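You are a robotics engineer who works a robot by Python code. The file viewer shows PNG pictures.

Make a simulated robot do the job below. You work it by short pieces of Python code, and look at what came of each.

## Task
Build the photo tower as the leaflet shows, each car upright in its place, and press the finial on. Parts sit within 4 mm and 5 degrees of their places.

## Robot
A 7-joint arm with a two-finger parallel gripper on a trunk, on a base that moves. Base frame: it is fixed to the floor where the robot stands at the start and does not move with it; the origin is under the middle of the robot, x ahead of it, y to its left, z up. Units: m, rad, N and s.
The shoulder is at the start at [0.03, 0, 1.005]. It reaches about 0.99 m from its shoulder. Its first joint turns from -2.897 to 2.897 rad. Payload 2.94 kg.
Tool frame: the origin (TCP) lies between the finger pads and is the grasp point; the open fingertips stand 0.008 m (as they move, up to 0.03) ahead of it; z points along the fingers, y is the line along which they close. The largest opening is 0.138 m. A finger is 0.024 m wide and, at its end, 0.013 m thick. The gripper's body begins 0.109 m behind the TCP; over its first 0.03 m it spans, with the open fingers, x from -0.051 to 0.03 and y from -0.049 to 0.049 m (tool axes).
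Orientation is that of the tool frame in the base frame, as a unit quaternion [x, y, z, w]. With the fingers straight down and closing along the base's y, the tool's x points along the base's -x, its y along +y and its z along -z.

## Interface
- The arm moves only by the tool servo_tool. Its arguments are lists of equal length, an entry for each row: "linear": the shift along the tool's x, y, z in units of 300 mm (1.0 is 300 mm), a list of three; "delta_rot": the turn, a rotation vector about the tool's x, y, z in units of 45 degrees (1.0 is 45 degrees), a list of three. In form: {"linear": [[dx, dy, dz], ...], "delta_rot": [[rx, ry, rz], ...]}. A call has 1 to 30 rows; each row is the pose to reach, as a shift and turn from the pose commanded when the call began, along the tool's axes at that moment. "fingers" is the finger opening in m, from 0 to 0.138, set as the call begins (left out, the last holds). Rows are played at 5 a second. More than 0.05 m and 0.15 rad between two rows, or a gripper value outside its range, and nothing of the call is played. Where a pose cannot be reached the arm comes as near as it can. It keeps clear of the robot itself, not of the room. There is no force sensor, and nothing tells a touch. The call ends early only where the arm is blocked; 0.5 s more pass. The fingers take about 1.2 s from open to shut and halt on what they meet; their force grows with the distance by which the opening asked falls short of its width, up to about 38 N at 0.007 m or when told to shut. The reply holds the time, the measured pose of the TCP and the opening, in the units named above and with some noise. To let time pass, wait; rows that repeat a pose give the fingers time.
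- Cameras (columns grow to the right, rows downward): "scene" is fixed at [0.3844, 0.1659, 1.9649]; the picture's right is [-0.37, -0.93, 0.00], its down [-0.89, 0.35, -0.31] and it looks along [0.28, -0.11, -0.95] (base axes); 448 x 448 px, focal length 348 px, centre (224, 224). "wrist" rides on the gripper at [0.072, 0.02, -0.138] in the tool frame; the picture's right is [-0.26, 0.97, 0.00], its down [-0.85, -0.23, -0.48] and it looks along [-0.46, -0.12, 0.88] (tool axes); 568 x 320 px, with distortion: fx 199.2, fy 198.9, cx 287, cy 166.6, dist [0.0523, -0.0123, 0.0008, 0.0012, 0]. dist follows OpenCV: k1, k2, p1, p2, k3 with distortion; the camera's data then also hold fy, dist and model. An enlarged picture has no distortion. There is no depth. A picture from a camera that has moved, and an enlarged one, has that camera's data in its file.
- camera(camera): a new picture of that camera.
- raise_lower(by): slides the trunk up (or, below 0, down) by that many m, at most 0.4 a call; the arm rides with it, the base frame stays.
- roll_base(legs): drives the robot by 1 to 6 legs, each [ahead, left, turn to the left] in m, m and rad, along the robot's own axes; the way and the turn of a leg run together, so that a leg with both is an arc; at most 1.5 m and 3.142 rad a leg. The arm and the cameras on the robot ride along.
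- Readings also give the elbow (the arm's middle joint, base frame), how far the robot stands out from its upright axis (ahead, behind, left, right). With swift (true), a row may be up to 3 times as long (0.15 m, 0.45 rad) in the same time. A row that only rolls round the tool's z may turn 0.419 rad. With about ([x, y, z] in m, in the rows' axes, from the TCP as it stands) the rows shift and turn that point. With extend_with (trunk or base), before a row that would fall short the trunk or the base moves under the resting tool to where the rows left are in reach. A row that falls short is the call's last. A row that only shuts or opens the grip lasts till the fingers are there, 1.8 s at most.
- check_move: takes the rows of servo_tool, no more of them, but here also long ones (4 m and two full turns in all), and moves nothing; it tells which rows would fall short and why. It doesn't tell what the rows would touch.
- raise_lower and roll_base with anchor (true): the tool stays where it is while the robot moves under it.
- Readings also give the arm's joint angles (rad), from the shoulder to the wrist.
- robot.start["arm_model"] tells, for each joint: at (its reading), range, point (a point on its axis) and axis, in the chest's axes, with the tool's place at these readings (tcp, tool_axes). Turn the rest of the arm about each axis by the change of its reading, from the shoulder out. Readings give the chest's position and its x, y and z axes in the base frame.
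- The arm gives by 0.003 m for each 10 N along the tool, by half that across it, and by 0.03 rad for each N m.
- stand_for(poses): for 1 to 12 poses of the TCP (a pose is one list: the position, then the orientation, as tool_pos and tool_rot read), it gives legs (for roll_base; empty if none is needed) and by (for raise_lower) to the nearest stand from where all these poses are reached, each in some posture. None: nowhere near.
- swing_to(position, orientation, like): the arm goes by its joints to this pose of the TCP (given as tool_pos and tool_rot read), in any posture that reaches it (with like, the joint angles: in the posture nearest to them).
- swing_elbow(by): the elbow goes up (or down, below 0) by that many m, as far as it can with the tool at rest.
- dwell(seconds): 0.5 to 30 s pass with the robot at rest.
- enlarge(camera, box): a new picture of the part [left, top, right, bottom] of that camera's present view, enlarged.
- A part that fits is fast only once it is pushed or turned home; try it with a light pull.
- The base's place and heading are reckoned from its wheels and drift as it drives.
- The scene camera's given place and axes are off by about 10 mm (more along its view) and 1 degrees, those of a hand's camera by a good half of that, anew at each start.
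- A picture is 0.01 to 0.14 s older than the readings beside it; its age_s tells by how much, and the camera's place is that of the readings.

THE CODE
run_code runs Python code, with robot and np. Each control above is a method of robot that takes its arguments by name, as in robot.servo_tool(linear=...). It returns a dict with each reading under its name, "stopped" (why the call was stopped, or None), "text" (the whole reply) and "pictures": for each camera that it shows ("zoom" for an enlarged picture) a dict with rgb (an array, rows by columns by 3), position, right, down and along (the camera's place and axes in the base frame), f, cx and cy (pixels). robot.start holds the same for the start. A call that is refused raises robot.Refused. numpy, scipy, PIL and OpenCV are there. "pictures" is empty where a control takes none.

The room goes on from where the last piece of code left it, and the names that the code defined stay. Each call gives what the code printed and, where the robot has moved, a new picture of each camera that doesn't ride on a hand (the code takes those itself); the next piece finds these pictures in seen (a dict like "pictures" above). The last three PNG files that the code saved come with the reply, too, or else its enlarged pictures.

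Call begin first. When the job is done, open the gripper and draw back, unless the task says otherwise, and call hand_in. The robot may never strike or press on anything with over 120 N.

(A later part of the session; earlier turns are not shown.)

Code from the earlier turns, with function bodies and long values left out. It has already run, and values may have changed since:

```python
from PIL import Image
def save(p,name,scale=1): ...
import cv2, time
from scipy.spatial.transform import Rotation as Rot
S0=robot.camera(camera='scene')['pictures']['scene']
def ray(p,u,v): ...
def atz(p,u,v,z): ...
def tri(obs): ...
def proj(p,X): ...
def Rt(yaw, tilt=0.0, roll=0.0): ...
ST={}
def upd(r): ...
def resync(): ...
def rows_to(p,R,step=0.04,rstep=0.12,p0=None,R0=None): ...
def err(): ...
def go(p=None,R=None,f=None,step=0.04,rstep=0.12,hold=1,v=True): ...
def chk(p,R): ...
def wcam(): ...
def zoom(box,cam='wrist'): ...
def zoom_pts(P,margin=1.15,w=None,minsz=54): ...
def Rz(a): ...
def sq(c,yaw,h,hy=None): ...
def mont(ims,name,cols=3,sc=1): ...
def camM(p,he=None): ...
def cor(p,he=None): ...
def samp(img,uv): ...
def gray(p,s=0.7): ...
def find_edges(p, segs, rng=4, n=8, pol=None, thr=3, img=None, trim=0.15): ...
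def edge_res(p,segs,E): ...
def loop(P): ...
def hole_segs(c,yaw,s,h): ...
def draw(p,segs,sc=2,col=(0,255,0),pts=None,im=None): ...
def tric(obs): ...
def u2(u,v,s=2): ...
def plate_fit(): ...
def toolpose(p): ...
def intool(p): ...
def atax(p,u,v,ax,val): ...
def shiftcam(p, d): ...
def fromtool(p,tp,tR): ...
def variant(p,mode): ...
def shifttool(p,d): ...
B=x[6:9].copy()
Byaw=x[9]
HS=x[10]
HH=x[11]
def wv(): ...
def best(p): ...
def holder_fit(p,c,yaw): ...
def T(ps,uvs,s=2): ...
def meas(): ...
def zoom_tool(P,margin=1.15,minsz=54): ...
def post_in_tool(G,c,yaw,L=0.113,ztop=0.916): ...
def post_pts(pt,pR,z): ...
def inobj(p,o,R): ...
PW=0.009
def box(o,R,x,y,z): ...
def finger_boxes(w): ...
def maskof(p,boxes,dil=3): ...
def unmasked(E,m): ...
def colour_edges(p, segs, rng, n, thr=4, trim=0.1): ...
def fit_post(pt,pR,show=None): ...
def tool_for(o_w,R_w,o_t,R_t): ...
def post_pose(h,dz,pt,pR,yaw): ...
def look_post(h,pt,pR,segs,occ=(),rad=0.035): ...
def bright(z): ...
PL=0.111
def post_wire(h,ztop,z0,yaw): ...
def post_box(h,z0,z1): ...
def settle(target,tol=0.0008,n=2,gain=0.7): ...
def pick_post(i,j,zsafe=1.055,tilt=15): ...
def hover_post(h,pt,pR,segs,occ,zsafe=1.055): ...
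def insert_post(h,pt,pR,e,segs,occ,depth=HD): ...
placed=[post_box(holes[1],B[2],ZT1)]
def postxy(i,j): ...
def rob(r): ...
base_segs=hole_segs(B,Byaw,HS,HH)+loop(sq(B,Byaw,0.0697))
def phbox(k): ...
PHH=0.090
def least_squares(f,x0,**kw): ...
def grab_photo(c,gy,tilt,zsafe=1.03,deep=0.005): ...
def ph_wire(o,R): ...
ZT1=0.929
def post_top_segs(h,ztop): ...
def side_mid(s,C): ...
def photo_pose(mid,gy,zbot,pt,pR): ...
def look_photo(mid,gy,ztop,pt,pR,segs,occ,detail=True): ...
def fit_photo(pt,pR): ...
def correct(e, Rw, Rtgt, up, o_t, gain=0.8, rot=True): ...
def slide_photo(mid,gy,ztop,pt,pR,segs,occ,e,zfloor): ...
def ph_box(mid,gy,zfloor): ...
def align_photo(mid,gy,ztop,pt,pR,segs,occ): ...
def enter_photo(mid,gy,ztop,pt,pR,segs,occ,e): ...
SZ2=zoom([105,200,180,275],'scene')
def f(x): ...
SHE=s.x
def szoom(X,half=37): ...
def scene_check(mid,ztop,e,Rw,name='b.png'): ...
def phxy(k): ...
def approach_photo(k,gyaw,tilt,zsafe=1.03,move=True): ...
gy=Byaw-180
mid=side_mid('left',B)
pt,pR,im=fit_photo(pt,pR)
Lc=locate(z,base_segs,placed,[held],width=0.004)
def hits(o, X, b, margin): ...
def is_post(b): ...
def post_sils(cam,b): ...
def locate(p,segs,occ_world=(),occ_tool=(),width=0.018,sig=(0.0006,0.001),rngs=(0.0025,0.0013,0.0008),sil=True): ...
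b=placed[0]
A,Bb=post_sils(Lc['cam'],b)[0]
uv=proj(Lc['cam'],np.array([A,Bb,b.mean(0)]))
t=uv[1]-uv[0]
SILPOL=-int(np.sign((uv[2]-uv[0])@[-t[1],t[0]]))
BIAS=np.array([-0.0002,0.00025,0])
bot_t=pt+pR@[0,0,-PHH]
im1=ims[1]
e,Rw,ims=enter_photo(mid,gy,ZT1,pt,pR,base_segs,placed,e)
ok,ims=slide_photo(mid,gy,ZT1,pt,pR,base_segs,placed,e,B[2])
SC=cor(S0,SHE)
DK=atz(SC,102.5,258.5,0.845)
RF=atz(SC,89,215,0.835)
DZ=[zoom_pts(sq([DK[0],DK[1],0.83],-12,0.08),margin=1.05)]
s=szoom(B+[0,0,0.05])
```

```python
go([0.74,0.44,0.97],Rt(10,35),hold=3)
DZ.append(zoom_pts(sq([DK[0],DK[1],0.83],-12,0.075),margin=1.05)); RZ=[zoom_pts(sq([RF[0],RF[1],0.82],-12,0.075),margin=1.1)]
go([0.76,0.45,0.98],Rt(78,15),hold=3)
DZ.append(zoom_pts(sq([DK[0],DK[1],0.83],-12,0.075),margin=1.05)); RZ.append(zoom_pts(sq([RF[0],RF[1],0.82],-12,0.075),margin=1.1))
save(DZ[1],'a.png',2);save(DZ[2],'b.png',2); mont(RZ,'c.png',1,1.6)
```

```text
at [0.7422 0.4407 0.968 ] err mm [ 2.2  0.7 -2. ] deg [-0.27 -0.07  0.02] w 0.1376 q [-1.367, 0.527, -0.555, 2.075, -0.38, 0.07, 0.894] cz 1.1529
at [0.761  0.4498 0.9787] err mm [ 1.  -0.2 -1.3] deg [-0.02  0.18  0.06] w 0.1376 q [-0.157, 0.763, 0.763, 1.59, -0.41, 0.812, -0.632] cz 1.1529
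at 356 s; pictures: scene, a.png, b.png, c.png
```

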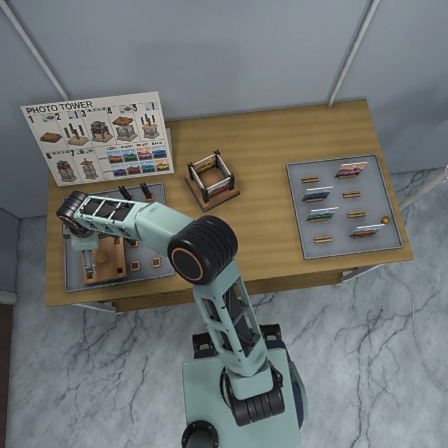

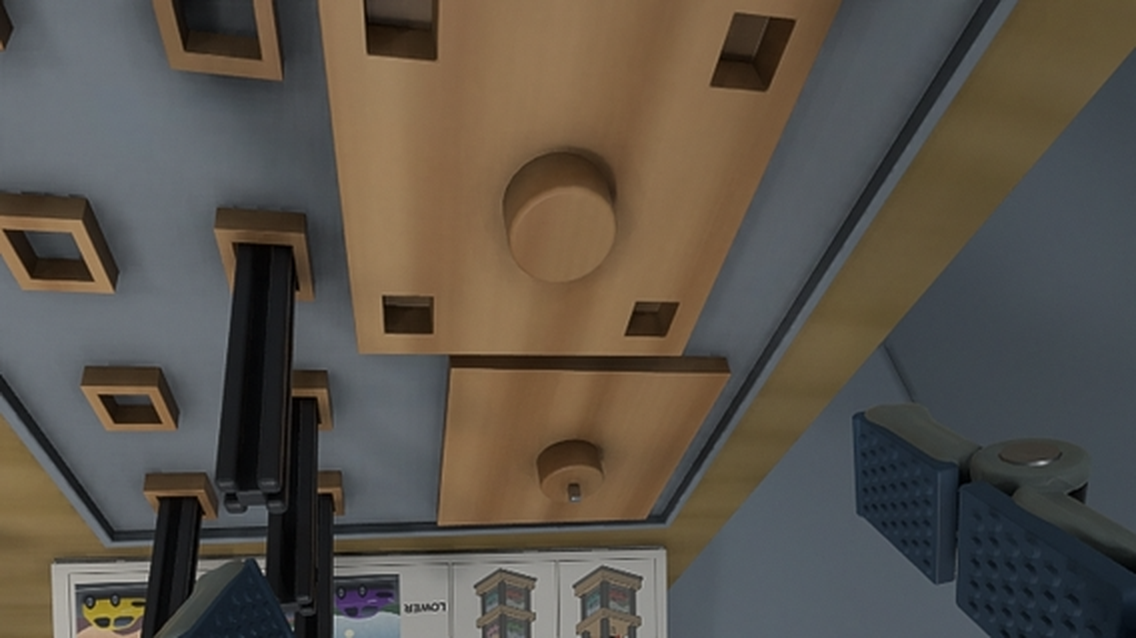

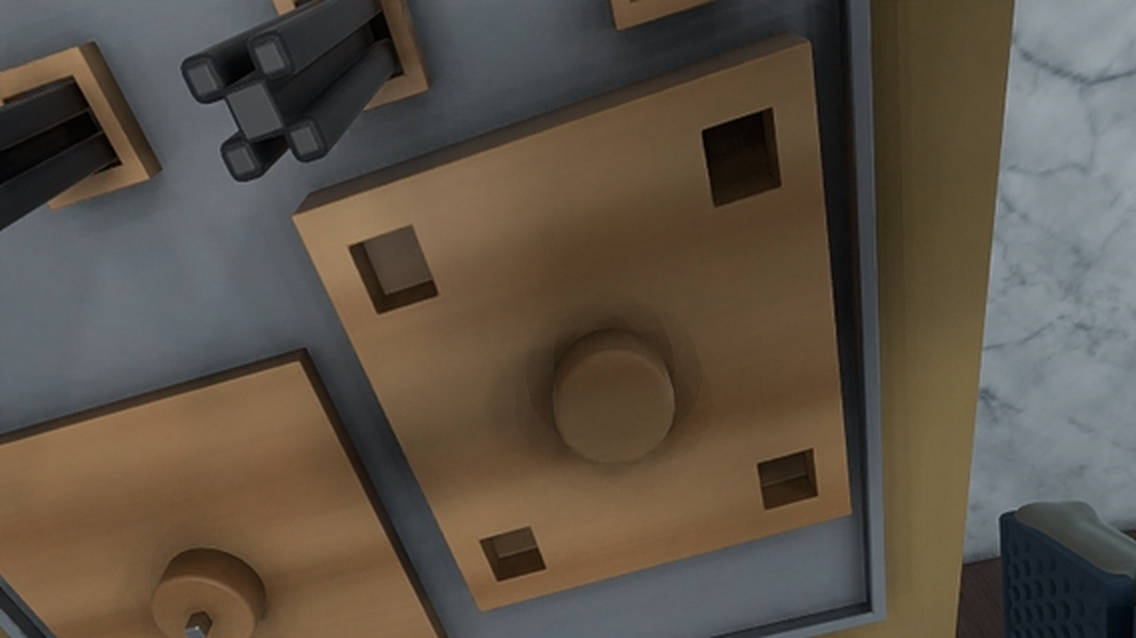

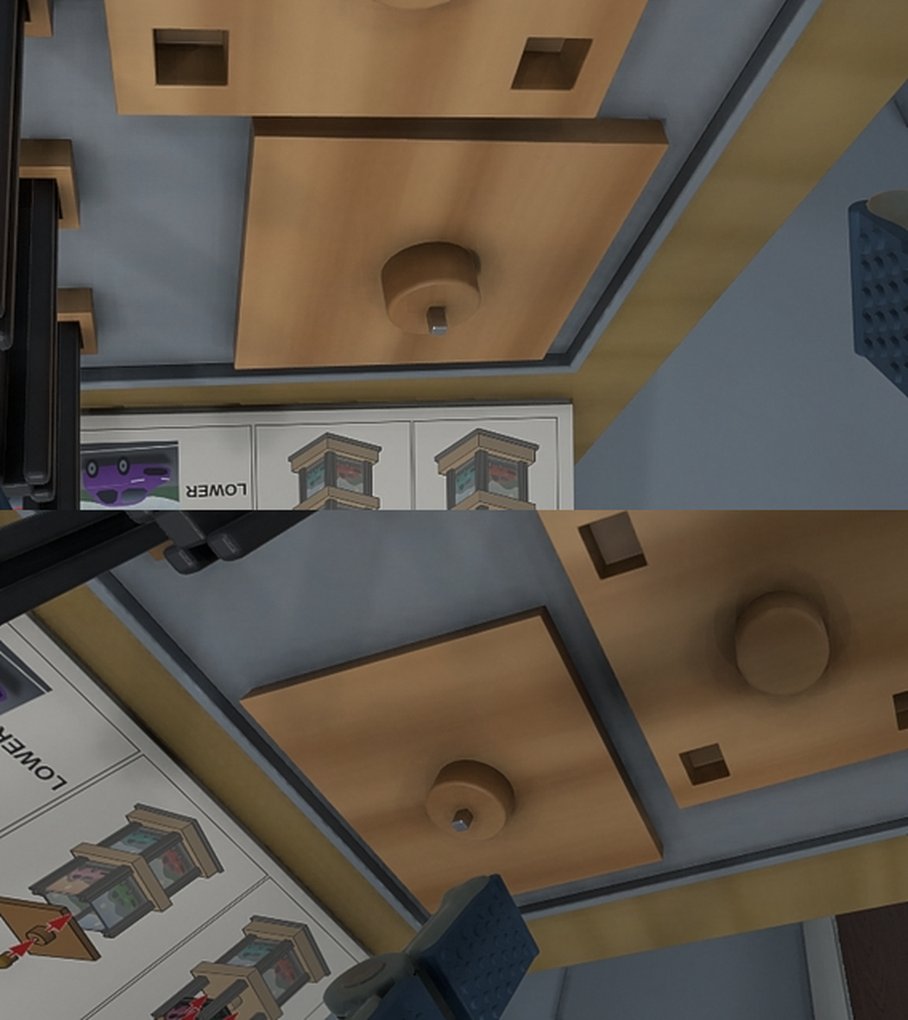

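```python
d1=T(DZ,[(469,606),(359,353),(293,216)]); d2=T(DZ,[(842,513),(681,355),(480,611)]); d3=T(DZ,[(346,226),None,(810,42)]); d4=T(DZ,[(817,76),None,(851,514)])
kn=T(DZ,[(623,396),(562,234),(614,406)])
x=np.r_[(d1+d2+d3+d4)/4,-12,HS,HH,0.0697]
V=[best(p) for p in DZ]
sg=lambda x:hole_segs(x[:3],x[3],x[4],x[5])+loop(sq(x[:3],x[3],x[6]))
for rg in(5,3,2):
    Es=[colour_edges(p,sg(x),rg,8) for p in V]
    s=least_squares(lambda x:np.concatenate([rob(edge_res(p,sg(x),E)) for p,E in zip(V,Es)]),x,x_scale=[1e-3]*3+[1]+[1e-3]*3); x=s.x
print(x,np.std(s.fun)); DK=x[:3].copy(); DKyaw=x[3]
print('knob r',[np.linalg.norm(atz(V[0],*u2(*uv),kn[2])-kn) for uv in [(566,398),(680,393),(623,451)]])
print('deck bottom', [atax(inobj(V[2],DK,Rz(DKyaw)),*u2(*uv),1,-0.0697) for uv in [(310,194),(789,32)]])
def um(u,v,k): return ((u+0.5)/1.6*2-0.5,(v+0.5)/1.6*2-0.5-638*k)
r1=T(RZ,[um(254,137,0),um(541,613,1)]); r2=T(RZ,[um(668,143,0),um(661,859,1)]); r3=T(RZ,[um(235,368,0),um(241,701,1)]); pin=T(RZ,[um(439,330,0),um(459,825,1)]); rk=T(RZ,[um(433,308,0),um(469,807,1)])
print(np.linalg.norm(r1-r2),np.linalg.norm(r1-r3),np.degrees(np.arctan2(*(r3-r1)[[1,0]])),(r2+r3)/2)
```

```text
[0.8116 0.3802 0.8303] [0.79 0.32 0.65]
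[0.8386 0.5167 0.8298] [0.96 0.23 0.74]
[0.6756 0.4064 0.8311] [0.62 0.62]
[0.7016 0.543  0.8303] [0.59 0.59]
[0.7565 0.4612 0.8456] [0.39 0.2  0.58]
[  0.7568   0.4614   0.83   -10.9551   0.0494   0.0094   0.0697] 0.5846162005056806
knob r [np.float64(0.01762227548138991), np.float64(0.018339922369674886), np.float64(0.018632413560852202)]
deck bottom [array([ 0.0683, -0.0697, -0.0223]), array([-0.0697, -0.0697, -0.0221])]
[0.8394 0.4137 0.8183] [0.66 0.66]
[0.8713 0.5498 0.8158] [0.28 0.28]
[0.9752 0.3849 0.8175] [0.13 0.13]
[0.9242 0.4672 0.8439] [0.39 0.39]
[0.9189 0.4655 0.8368] [1.11 1.11]
0.13987303183443514 0.13883207176763904 -11.962890729581314 [0.9232 0.4674 0.8167]
at 356 s; pictures: none, as the robot has not moved
```

```python
go([0.75,0.45,0.98],Rt(DKyaw,10),f=0.05,v=False)
RP=Rt(DKyaw,10)
tgt=DK+[0,0,0.0326]-Rz(DKyaw)@[0.004,0.0006,0]
go(tgt+[0,0,0.03],RP,v=False); go(tgt,RP,step=0.01,hold=2)
print((settle(tgt,tol=0.0006)*1000).round(1))
def plate_segs(c,yaw,holes_=True): return (hole_segs(c,yaw,HS,HH) if holes_ else [])+loop(sq(c,yaw,0.0697))
z=zoom_pts(sq(DK,DKyaw,0.07),margin=1.05)
Lc=locate(z,plate_segs(DK,DKyaw),width=0.05); print(Lc['d']*1000,Lc['rms'],Lc['R'].T@(DK-Lc['p']))
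Image.fromarray(draw(Lc['cam'],plate_segs(DK,DKyaw))).save('a.png')
zz=zoom_pts(sq(DK+[0,0,0.008],DKyaw,0.025)); save(zz,'b.png',2)
```

```text
at [0.7538 0.4623 0.8625] err mm [ 1.   0.8 -0.1] deg [-0.05  0.1  -0.22] w 0.0497 q [-0.754, 0.843, 0.138, 1.576, -0.384, 0.641, 1.08] cz 1.153
[ 0.4  0.1 -0. ]
[ 0.4979 -0.8185  0.0179  0.4253 -0.1472 -1.4172] 0.20856425460949088 [0.0028 0.0011 0.0326]
at 362 s; pictures: scene, a.png, b.png
```

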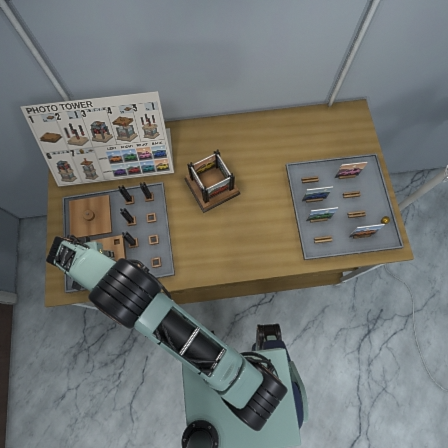

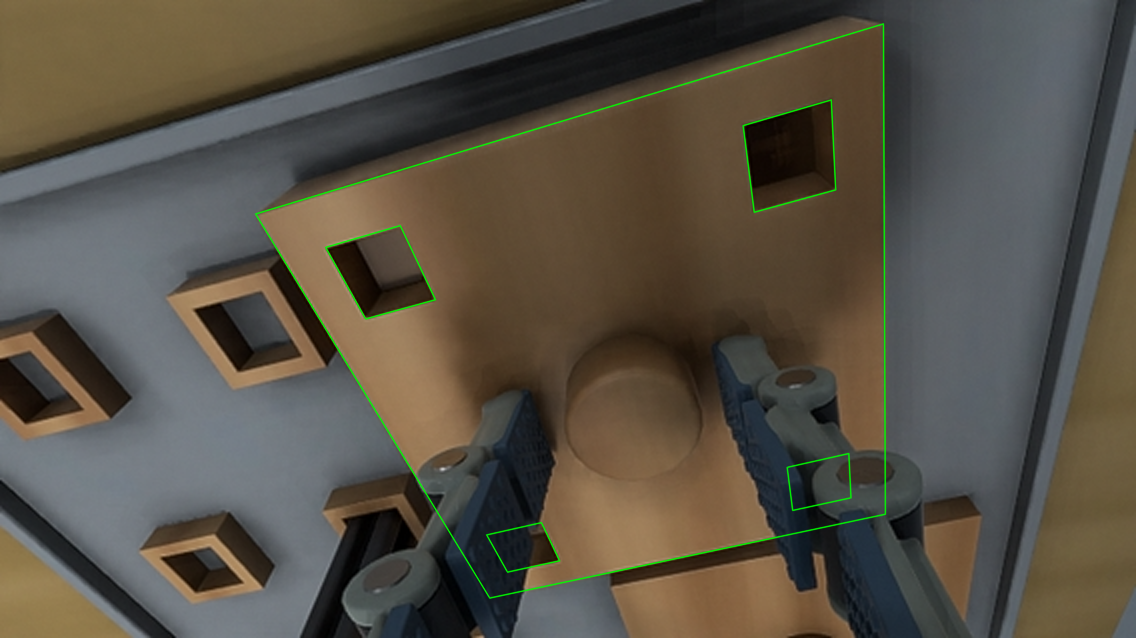

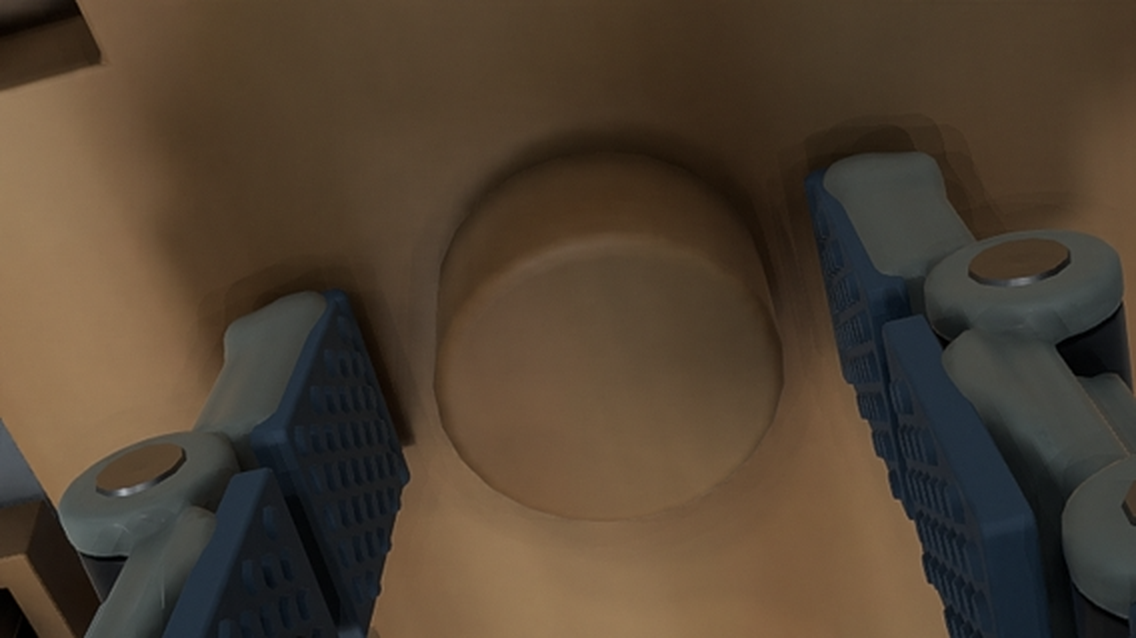

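```python
go(ST['cp']-[0,0,0.0015],hold=2)
go(f=0.0,hold=6); G=meas()
dt=G[1].T@(DK-G[0]); dR=G[1].T@Rz(DKyaw)
def fit_plate(dt,dR,holes_=True,width=0.036,extra=()):
    z=zoom_tool(dt+sq([0,0,0],0,0.07)@dR.T,margin=1.05); zc=intool(z)
    m=maskof(zc,finger_boxes(width)+[box(dt,dR,(-0.018,0.018),(-0.018,0.018),(0,0.017))],3)
    L=np.array(plate_segs(np.zeros(3),0,holes_))
    def pose(x): return dt+dR@x[:3],dR@Rot.from_rotvec(x[3:]).as_matrix()
    def sg(x): o,R=pose(x); return o+L@R.T
    x=np.zeros(6)
    for rg in (6,3,2):
        E=unmasked(colour_edges(zc,sg(x),rg,-5,thr=3,trim=0.05),m)
        s=least_squares(lambda x:np.r_[rob(edge_res(zc,sg(x),E)/0.6),x/[0.003,0.003,0.003,0.03,0.03,0.03]],x,x_scale=1e-3); x=s.x
    print('plate in hand mm',(x[:3]*1000).round(2),'deg',np.degrees(x[3:]).round(2),len(E),np.std(edge_res(zc,sg(x),E)).round(2))
    return pose(x)+(draw(zc,sg(x),pts=[e[1] for e in E]),)
dt,dR,im=fit_plate(dt,dR)
go(ST['cp']+[0,0,0.015],step=0.005,hold=3)
dt,dR,im=fit_plate(dt,dR); Image.fromarray(im).save('a.png')
```

```text
at [0.7534 0.4627 0.8625] err mm [1.1 1.1 1.4] deg [-0.06 -0.02 -0.22] w 0.0497 q [-0.754, 0.843, 0.136, 1.576, -0.384, 0.637, 1.082] cz 1.153
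at [0.7532 0.4621 0.8617] err mm [0.9 0.5 0.6] deg [-0.07 -0.14 -0.23] w 0.0356 q [-0.757, 0.841, 0.134, 1.578, -0.386, 0.634, 1.084] cz 1.153
plate in hand mm [-0.76 -0.4  -0.65] deg [-0.33 -0.09  0.14] 205 0.38
at [0.753  0.4609 0.8751] err mm [ 0.7 -0.7 -1. ] deg [-0.06 -0.02 -0.22] w 0.0356 q [-0.752, 0.815, 0.141, 1.587, -0.377, 0.654, 1.075] cz 1.153
plate in hand mm [ 0.15 -0.02 -0.18] deg [ 0.03  0.05 -0.02] 177 0.34
at 366 s; pictures: scene, a.png
```

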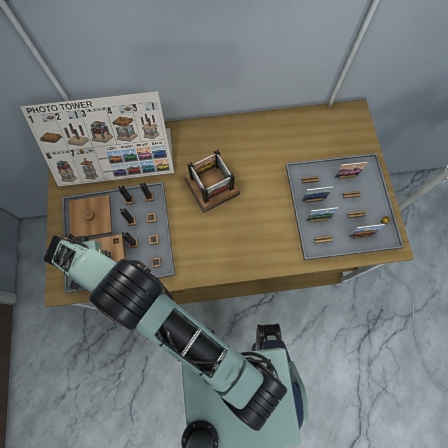

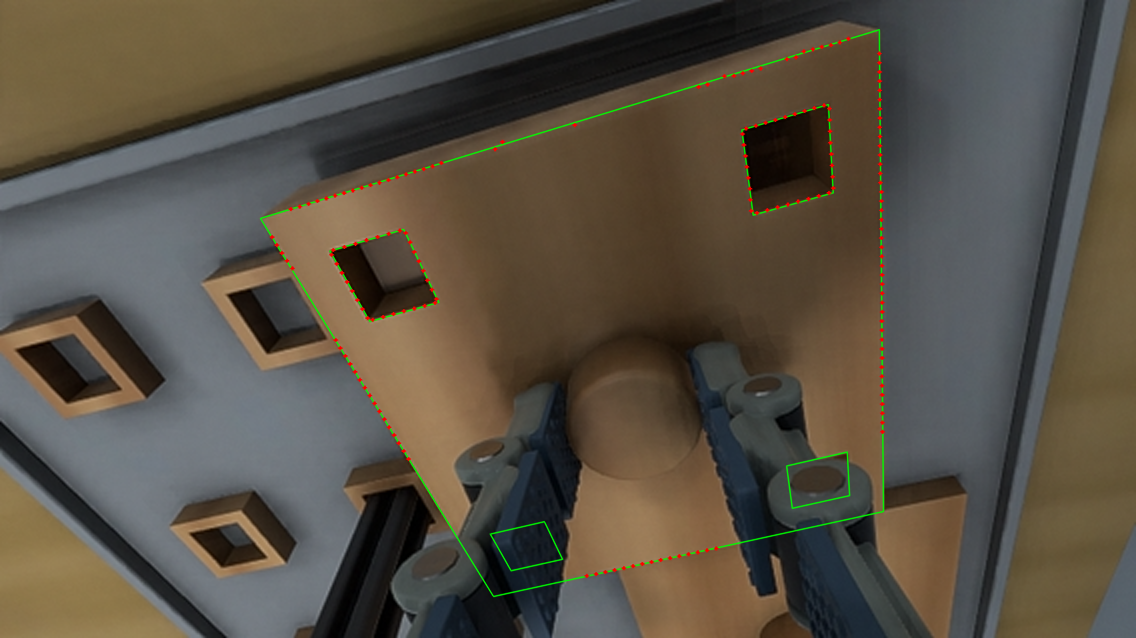

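```python
DT=0.025
go([ST['cp'][0],ST['cp'][1],1.01],step=0.02,v=False)
p,R=tool_for([B[0],B[1],ZT1+DT+0.012],Rz(Byaw),dt,dR); print(p)
go([0.80,0.10,1.01],R,step=0.025,rstep=0.06,hold=2)
dt,dR,im=fit_plate(dt,dR)
p,R=tool_for([B[0],B[1],ZT1+DT+0.012],Rz(Byaw),dt,dR)
go([p[0],p[1],1.01],R,step=0.02,v=False); go(p,R,step=0.006,hold=2)
def look_plate(C,ztop,dt,dR,segs,occ,T_=DT,scene=True):
    z=zoom_pts(np.array([C+Rz(Byaw)@[-0.075,y,0] for y in(-0.08,0.08)]+[C+Rz(Byaw)@[-0.04,0,0]]),margin=1.0,minsz=100)
    Lc=locate(z,segs,occ,[box(dt,dR,(-0.07,0.07),(-0.07,0.07),(-T_,0))],width=0.036)
    o=Lc['p']+Lc['R']@dt; Rw=Lc['R']@dR; e=o+Rw@[0,0,-T_]-[C[0],C[1],ztop]; ang=np.degrees(Rot.from_matrix(Rz(Byaw).T@Rw).as_rotvec())
    print('underside-posts mm',(Rz(Byaw).T@e*1000).round(2),'ang',ang.round(2),'n',len(Lc['E']),'rms',round(Lc['rms'],2),'d',(Lc['d']*1000).round(1))
    Wd=[(o+Rw@a,o+Rw@b) for a,b in loop(sq([0,0,0],0,0.0697))+loop(sq([0,0,-T_],0,0.0697))]
    ims=[draw(Lc['cam'],Wd,im=draw(Lc['cam'],segs,pts=[q[1] for q in Lc['E']]),col=(255,255,0))]
    if scene:
        s=szoom(o-[0,0,0.04],half=42); ims.append(draw(s,Wd,im=draw(s,segs),col=(255,255,0))); ims.append(s)
    return e,Rw,ims
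e,Rw,ims=look_plate(B,ZT1,dt,dR,base_segs,placed)
Image.fromarray(ims[0]).save('a.png');Image.fromarray(ims[1]).save('b.png')
```

```text
[0.8755 0.0293 0.9989]
at [0.8013 0.099  1.0074] err mm [ 1.3 -1.  -2.6] deg [-0.08  0.16 -0.1 ] w 0.0356 q [0.115, 0.51, 0.3, 1.707, -0.145, 0.778, -0.134] cz 1.1527
plate in hand mm [-0.08 -0.15  0.07] deg [ 0.2  -0.15 -0.01] 209 0.31
at [0.8751 0.0296 0.9975] err mm [-0.5  0.1 -1.4] deg [-0.07 -0.21 -0.24] w 0.0356 q [0.157, 0.744, 0.276, 1.332, -0.157, 0.92, -0.25] cz 1.1527
underside-posts mm [-0.1  -1.31 10.71] ang [-0.03 -0.3  -0.15] n 28 rms 0.13 d [ 0.4 -0.7  1.  -0.4 -0.1  0.1]
at 374 s; pictures: scene, a.png, b.png
```

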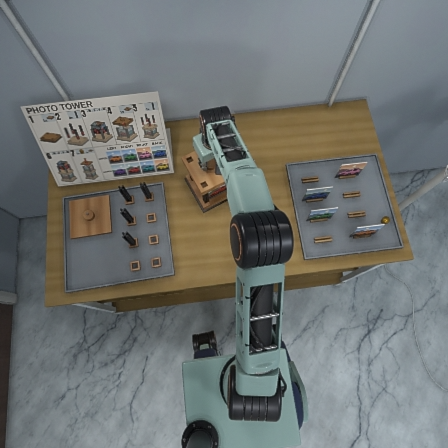

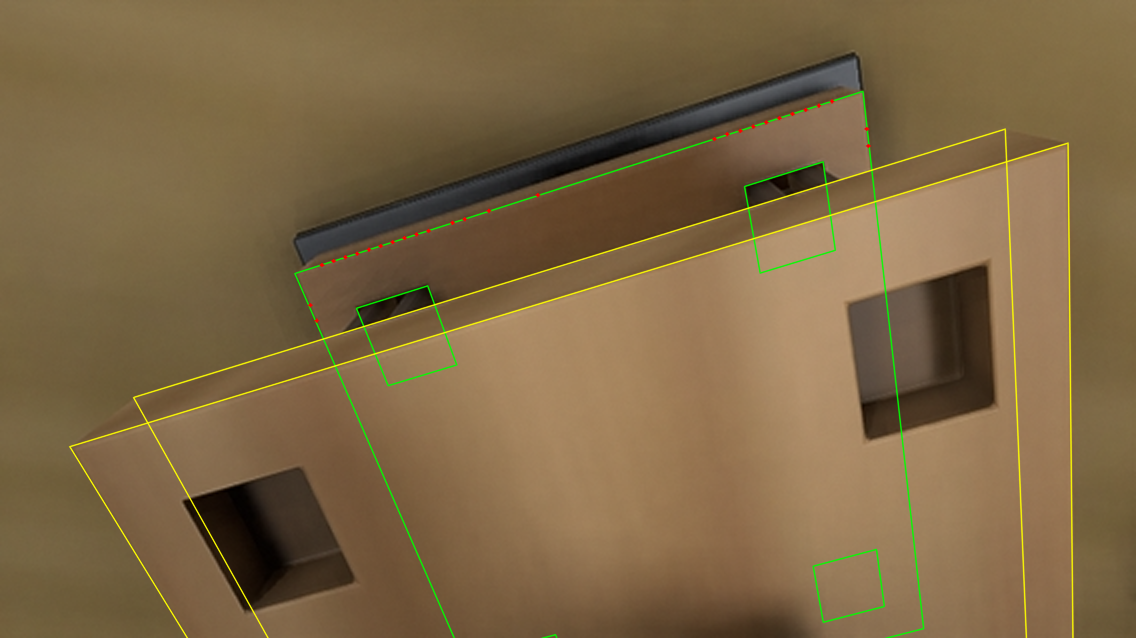

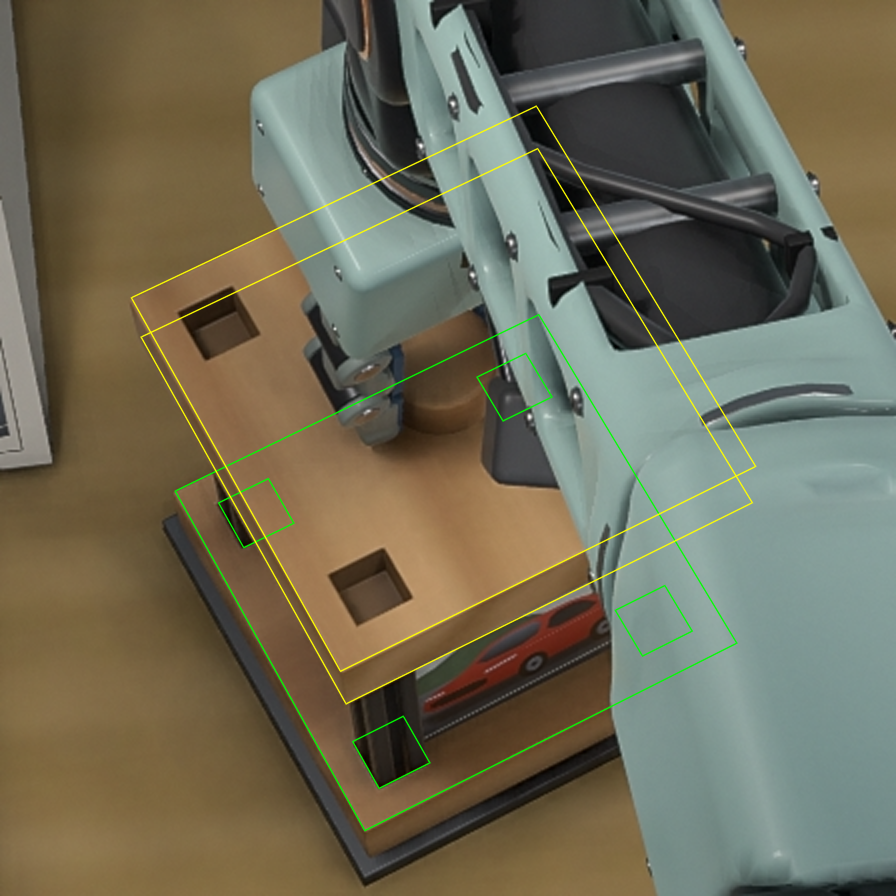

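```python
und=dt+dR@[0,0,-DT]
correct(e,Rw,Rz(Byaw),0.0025,und)
for k in range(4):
    e,Rw,ims=look_plate(B,ZT1,dt,dR,base_segs,placed,scene=False)
    if np.abs(Rz(Byaw).T@e)[:2].max()<0.0005: break
    correct(e,Rw,Rz(Byaw),0.0025,und,gain=0.6,rot=False)
for k in range(4):
    go(ST['cp']-np.r_[e[:2]*0.4,0.002],step=0.001,hold=2)
    dt2,dR2,_=fit_plate(dt,dR)
    e,Rw,ims=look_plate(B,ZT1,dt2,dR2,base_segs,placed)
    if ST['p'][2]-ST['cp'][2]>0.003: break
Image.fromarray(ims[0]).save('a.png');Image.fromarray(ims[1]).save('b.png')
```

```text
underside-posts mm [2.31 0.02 4.51] ang [-0.23  0.37 -0.15] n 46 rms 0.12 d [ 1.5 -0.2  0.3 -0.1 -0.6 -0. ]
underside-posts mm [-0.98  1.09  1.57] ang [-0.35  0.47 -0.23] n 27 rms 0.11 d [ 0.8 -0.5  0.4 -0.3 -0.3  0.3]
underside-posts mm [-1.24 -0.23  1.89] ang [-0.11  0.38 -0.14] n 29 rms 0.12 d [-0.2 -0.1  0.6 -0.1  0.2 -0. ]
underside-posts mm [-0.74 -0.15  3.25] ang [-0.24  0.47 -0.09] n 29 rms 0.11 d [-0.3  0.5  0.3  0.3  0.2 -0.3]
at [0.8766 0.0297 0.9863] err mm [ 0.1 -0.6 -1.1] deg [-0.44  0.11 -0.4 ] w 0.0356 q [0.143, 0.764, 0.267, 1.326, -0.166, 0.916, -0.241] cz 1.1527
plate in hand mm [ 0.02  0.04 -0.14] deg [-0.06 -0.05  0.04] 197 0.28
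underside-posts mm [ 0.6   0.3  -0.41] ang [-0.41  0.42 -0.11] n 31 rms 0.15 d [ 0.1  0.5  0.6  0.2  0.  -0.1]
at [0.8772 0.0308 0.985 ] err mm [ 0.9  0.7 -0.4] deg [-0.34  0.23 -0.27] w 0.0356 q [0.143, 0.766, 0.267, 1.325, -0.166, 0.915, -0.239] cz 1.1527
plate in hand mm [ 0.02  0.04 -0.14] deg [-0.07 -0.05  0.03] 197 0.26
underside-posts mm [ 2.6  -0.06 -1.16] ang [-0.25  0.28 -0.1 ] n 46 rms 0.14 d [ 1.6 -0.4  0.8 -0.2 -0.6 -0. ]
at [0.8763 0.0315 0.9832] err mm [ 1.   1.5 -0.2] deg [-0.34  0.23 -0.27] w 0.0356 q [0.143, 0.764, 0.267, 1.333, -0.166, 0.909, -0.239] cz 1.1527
plate in hand mm [ 0.02  0.04 -0.15] deg [-0.09 -0.05  0.03] 197 0.26
underside-posts mm [-0.31  0.76 -3.04] ang [-0.4   0.3  -0.14] n 27 rms 0.09 d [-0.3  0.   0.4 -0.   0.2  0. ]
at [0.8752 0.0317 0.9819] err mm [-0.2  2.   0.5] deg [-0.22  0.12 -0.26] w 0.0356 q [0.147, 0.766, 0.267, 1.337, -0.164, 0.901, -0.241] cz 1.1527
plate in hand mm [ 0.06  0.04 -0.16] deg [-0.07 -0.39  0.03] 199 0.28
underside-posts mm [-0.3   0.56 -4.76] ang [-0.31 -0.15 -0.13] n 27 rms 0.1 d [ 0.1 -0.6  0.4 -0.3  0.   0.1]
at 383 s; pictures: scene, a.png, b.png
```

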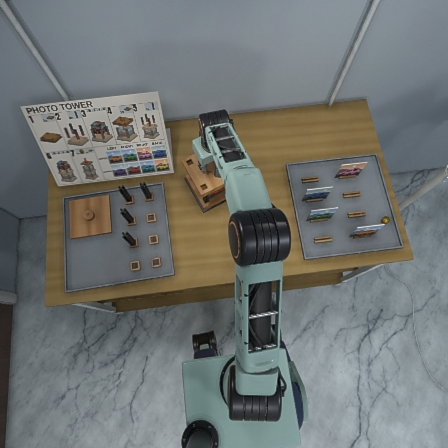

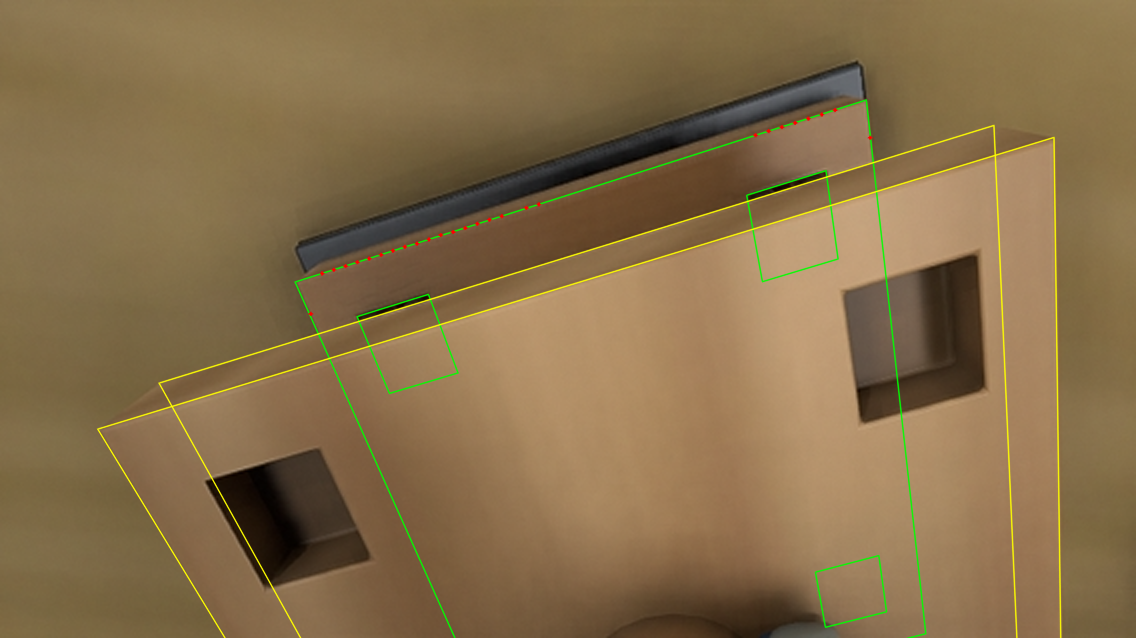

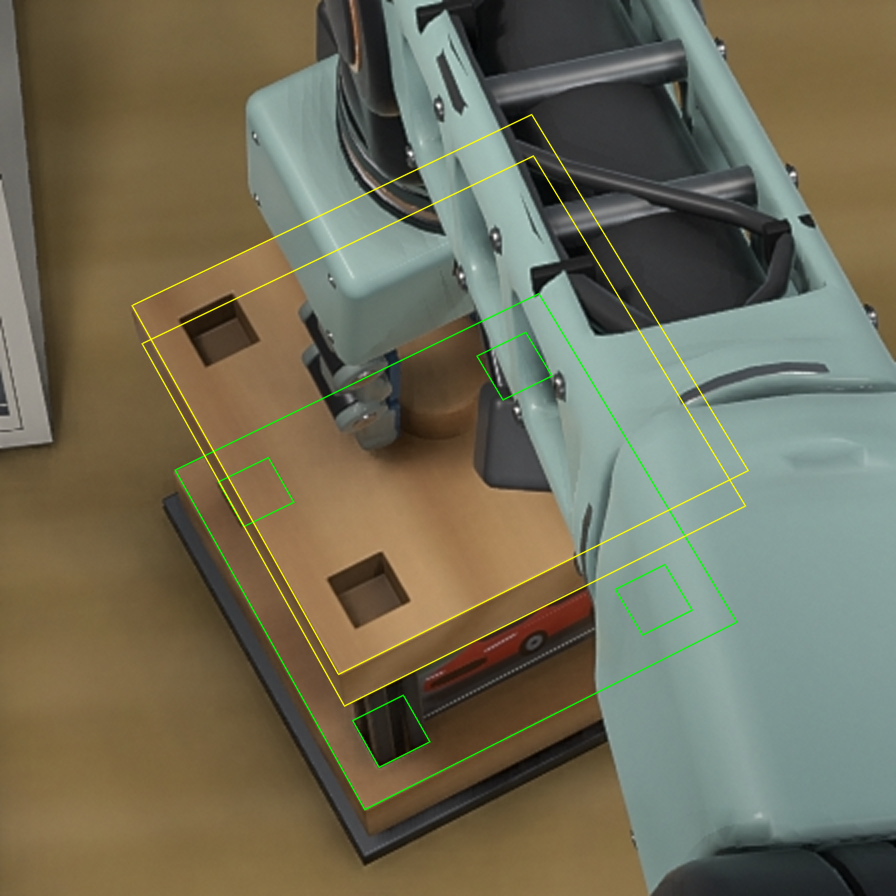

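```python
for k in range(2):
    go(ST['cp']-np.r_[e[:2]*0.4,0.002],step=0.001,hold=2)
    dt2,dR2,_=fit_plate(dt,dR)
    e,Rw,ims=look_plate(B,ZT1,dt2,dR2,base_segs,placed)
    if ST['p'][2]-ST['cp'][2]>0.0035: break
```

```text
at [0.8754 0.0316 0.9819] err mm [-0.2  2.1  2.5] deg [-0.22  0.12 -0.26] w 0.0356 q [0.145, 0.77, 0.267, 1.332, -0.164, 0.902, -0.241] cz 1.1528
plate in hand mm [ 0.05  0.04 -0.15] deg [-0.06 -0.36  0.04] 199 0.28
underside-posts mm [-0.06  0.44 -4.81] ang [-0.3  -0.13 -0.14] n 29 rms 0.09 d [ 0.1 -0.6  0.4 -0.3  0.   0.1]
at [0.8756 0.0312 0.9819] err mm [-0.   1.8  4.5] deg [-0.2   0.01 -0.38] w 0.0356 q [0.147, 0.77, 0.267, 1.332, -0.164, 0.902, -0.243] cz 1.1518
plate in hand mm [ 0.04  0.07 -0.13] deg [-0.07 -0.31  0.03] 199 0.26
underside-posts mm [ 0.12 -0.19 -4.85] ang [-0.23 -0.1  -0.15] n 24 rms 0.1 d [ 0.2 -0.4  0.5 -0.2 -0.   0.2]
at 385 s; pictures: scene, 831_zoom.png, 833_zoom.png, 834_zoom.png
```

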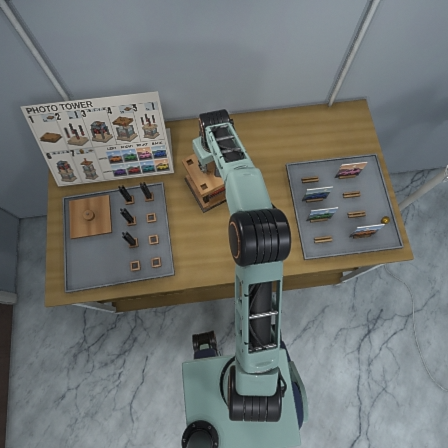

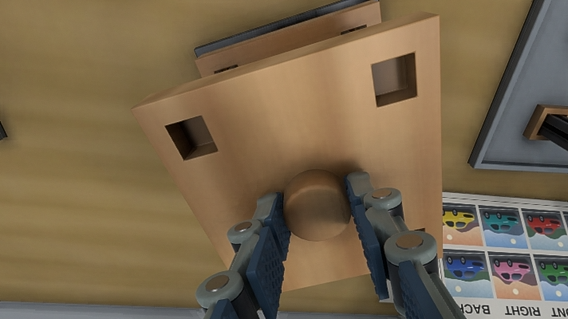

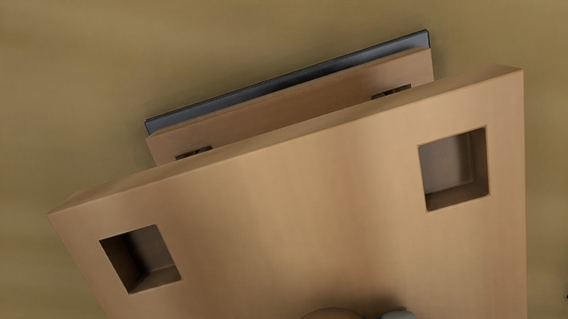

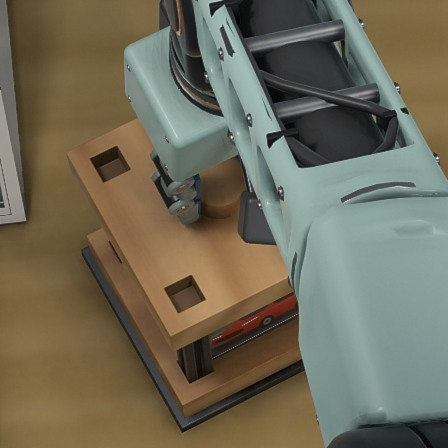

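```python
go(ST['cp']+[0,0.0005,0.004],step=0.002,v=False)
go(f=0.055,hold=4,v=False); go(ST['cp']+[0,0,0.04],step=0.01,v=False)
D2=np.array([B[0],B[1],ZT1-0.0049+DT]); DV=[]
for pos,yaw,tilt in [([0.85,0.03,1.04],7,15),([0.86,0.01,1.04],70,10),([0.86,0.05,1.04],-60,10),([0.83,0.02,1.03],0,30)]:
    go(pos,Rt(yaw,tilt),f=0.138,hold=3,v=False); DV.append(zoom_pts(sq(D2,Byaw,0.07),margin=1.1))
V=[best(p) for p in DV]; x=np.r_[D2,Byaw,0,0]
def sg(x):
    R=Rz(x[3])@Rot.from_rotvec(np.radians([x[4],x[5],0])).as_matrix(); return x[:3]+np.array(plate_segs(np.zeros(3),0))@R.T
for rg in(5,3,2):
    Es=[unmasked(colour_edges(p,sg(x),rg,8),maskof(intool(q),finger_boxes(0.138))) for p,q in zip(V,DV)]
    s=least_squares(lambda y:np.concatenate([0.5*rob(edge_res(shiftcam(p,y[6+3*k:9+3*k]),sg(y[:6]),E)) for k,(p,E) in enumerate(zip(V,Es))]+[y[6:]/0.0005]),np.r_[x,np.zeros(3*len(V))],x_scale=[1e-3]*3+[1]*3+[1e-3]*3*len(V)); x=s.x[:6]
print(x,D2,s.x[6:]*1000)
Image.fromarray(draw(V[3],sg(x))).save('a.png')
print(chk([0.72,0.0,0.93],Rt(0,45)))
go([0.72,0.0,0.99],Rt(0,40),v=False); go([0.72,0.0,0.90],Rt(0,45),hold=2)
z=zoom_pts(np.r_[sq(D2,Byaw,0.07),sq(B,Byaw,0.07)],margin=1.05); save(z,'b.png',2)
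```

```text
[0.8787 0.0299 0.9491 6.9767 0.0361 0.0739] [0.8789 0.0301 0.9491] [ 0.2427 -0.5864 -0.0533 -0.2007  0.2749 -0.3777  0.1275 -0.4856  0.5585 -0.1695  0.7971 -0.1274]
every row is in reach
at [0.7207 0.001  0.898 ] err mm [ 0.7  1.  -2. ] deg [ 0.    0.08 -0.  ] w 0.1375 q [0.923, 0.754, 0.693, 2.391, -0.141, -0.487, -0.628] cz 1.153
at 402 s; pictures: scene, a.png, b.png
```

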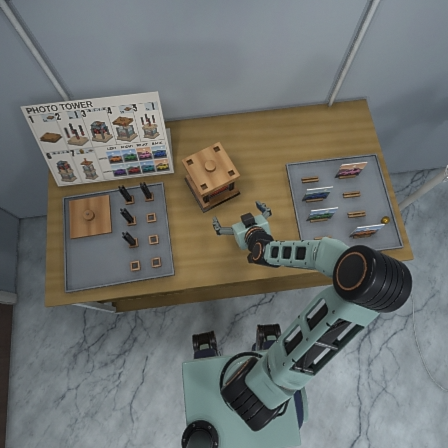

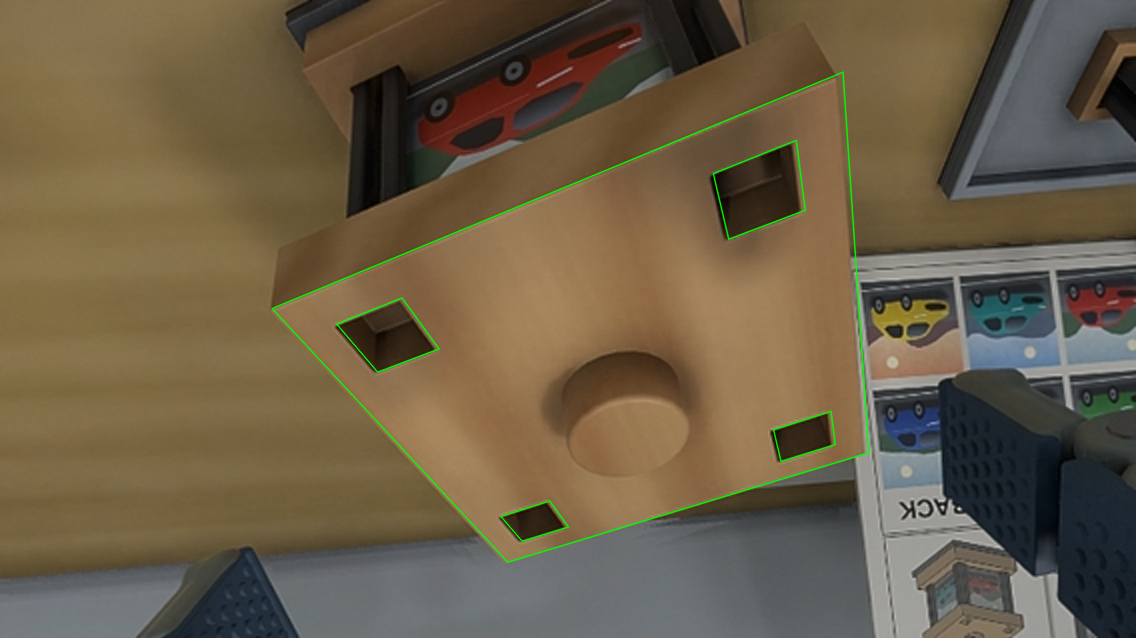

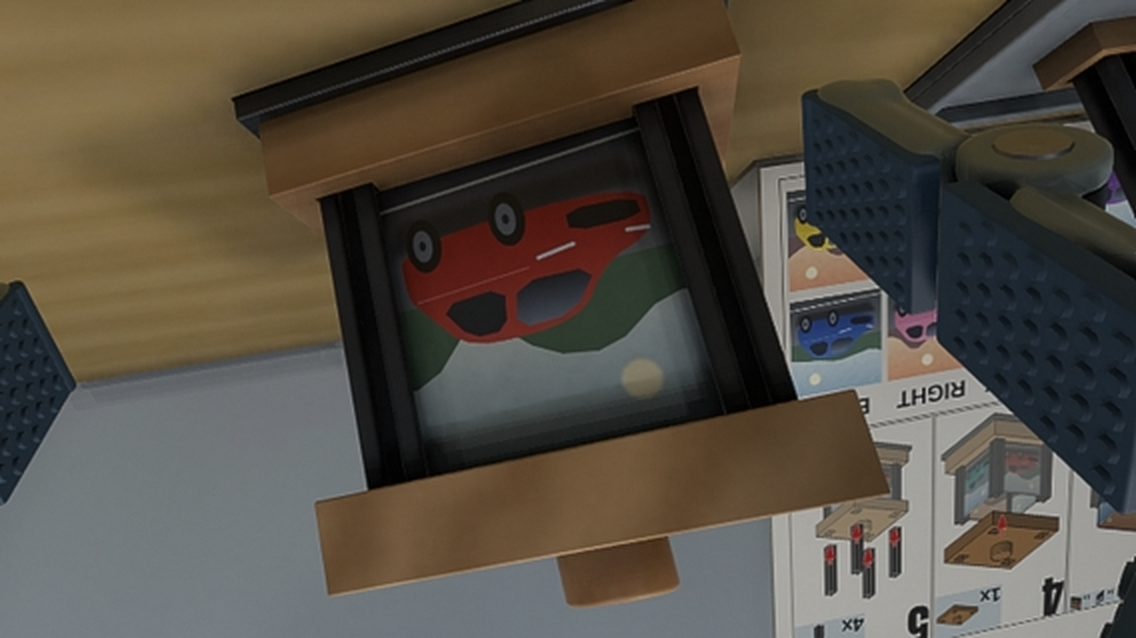

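```python
D2=x[:3].copy(); ZT2=D2[2]+(ZT1-B[2]); holes2=sq(D2,Byaw,HS); deck_segs=plate_segs(D2,Byaw)
go([0.72,0.0,1.0],Rt(0,35),v=False); go([0.74,0.1,1.06],Rt(0,10),hold=2)
def trunk(by):
    off=ST['cp']-ST['p']; c0=ST['r']['chest position'][2]
    r=upd(robot.raise_lower(by=by)); print(r['stopped'],r['chest position'],r['trunk travel left (down, up)'],r['robot x, y, heading'],r['joint angles'])
    m=meas(); ST['cp']=m[0].copy(); ST['cR']=m[1].copy()
trunk(0.065)
knob=box(D2,Rz(Byaw),(-0.018,0.018),(-0.018,0.018),(0,0.016))
placed2=[knob]
def hover_post(h,pt,pR,segs,occ,zsafe=1.16):
    if not go([0.68,0.08,1.10],Rt(Byaw,15),hold=2,v=False): return
    pt,pR,im0=fit_post(pt,pR)
    p,R=post_pose(h,0.012,pt,pR,Byaw)
    if not go([0.72,0.06,zsafe],R,v=False): return
    t=chk([p[0],p[1],zsafe],R)
    if t!='every row is in reach': print(t); return
    if not go([p[0],p[1],zsafe],R,v=False): return
    if not go(p+[0,0,0.02],R,v=False,hold=0): return
    if not go(p,R,step=0.01,hold=2): return
    e,Rw,im=look_post(h,pt,pR,segs,occ)
    return pt,pR,e,im0,im
pt,pR,imh=pick_post(1,1)
h=holes2[1]
pt,pR,e,im0,im=hover_post(h,pt,pR,deck_segs,placed2)
mont([imh,im0],'a.png',2); Image.fromarray(im).save('b.png')
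```

```text
at [0.741  0.1005 1.0595] err mm [ 1.   0.5 -0.5] deg [-0.21 -0.21 -0.25] w 0.1375 q [0.337, 0.311, 0.534, 1.878, -0.197, 0.826, 0.035] cz 1.153
None [0.2254, 0.1688, 1.2183] [-0.438, 0.015] [0.2235, 0.1708, -0.253] [0.361, 0.318, 0.564, 1.878, -0.211, 0.826, 0.045]
holder offset [1.3 0.2 0. ] 17 0.05
settled [ 0.3 -1.   0.3]
width 0.0181
in-hand [ 6.049  -1.646   2.6343] rms 0.39 [12 11]
at [ 0.9283 -0.012   1.0657] err mm [0.1 0.5 5.4] deg [-0.19  0.26 -0.13] w 0.0181 q [0.279, 0.904, 0.471, 1.096, -0.332, 0.972, -0.234] cz 1.2202
bottom-hole mm [-1.66 -0.52 17.73] ang [-0.07  0.09 -0.07] n 82 rms 0.22 d [-0.5 -1.2 -0.2 -0.4  0.2  0.1]
at 424 s; pictures: scene, a.png, b.png
```

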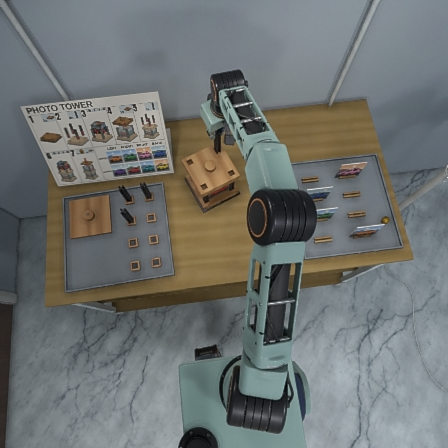

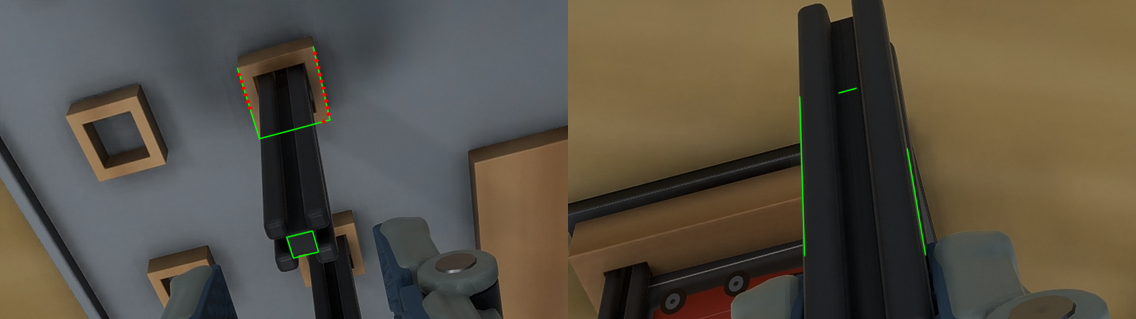

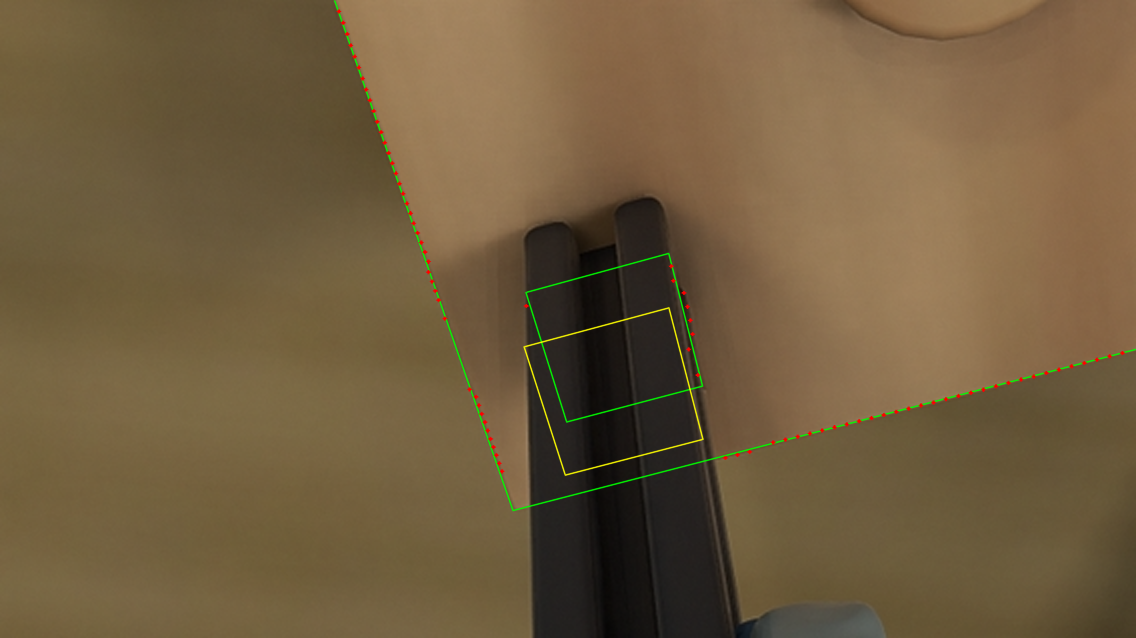

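```python
go(ST['cp']+[0,0,0.035],step=0.007,hold=2)
z=zoom_tool(np.r_[post_pts(pt,pR,0.005),post_pts(pt,pR,-PL-0.03)],margin=1.15)
Image.fromarray(draw(intool(z),loop(post_pts(pt,pR,0))+loop(post_pts(pt,pR,-PL)),im=cv2.resize(bright(z),None,fx=2,fy=2))).save('a.png')
s=szoom(D2,half=42); Image.fromarray(draw(s,deck_segs+loop(sq(B,Byaw,0.0697)))).save('b.png')
s2=zoom([105,200,180,275],'scene'); mont([SZ2,s2],'c.png',2,1.4)
```

```text
at [ 0.9278 -0.0115  1.0961] err mm [-0.4  1.   0.8] deg [-0.08  0.38 -0.12] w 0.0181 q [0.279, 0.873, 0.478, 1.063, -0.316, 1.037, -0.243] cz 1.2189
at 426 s; pictures: scene, a.png, b.png, c.png
```

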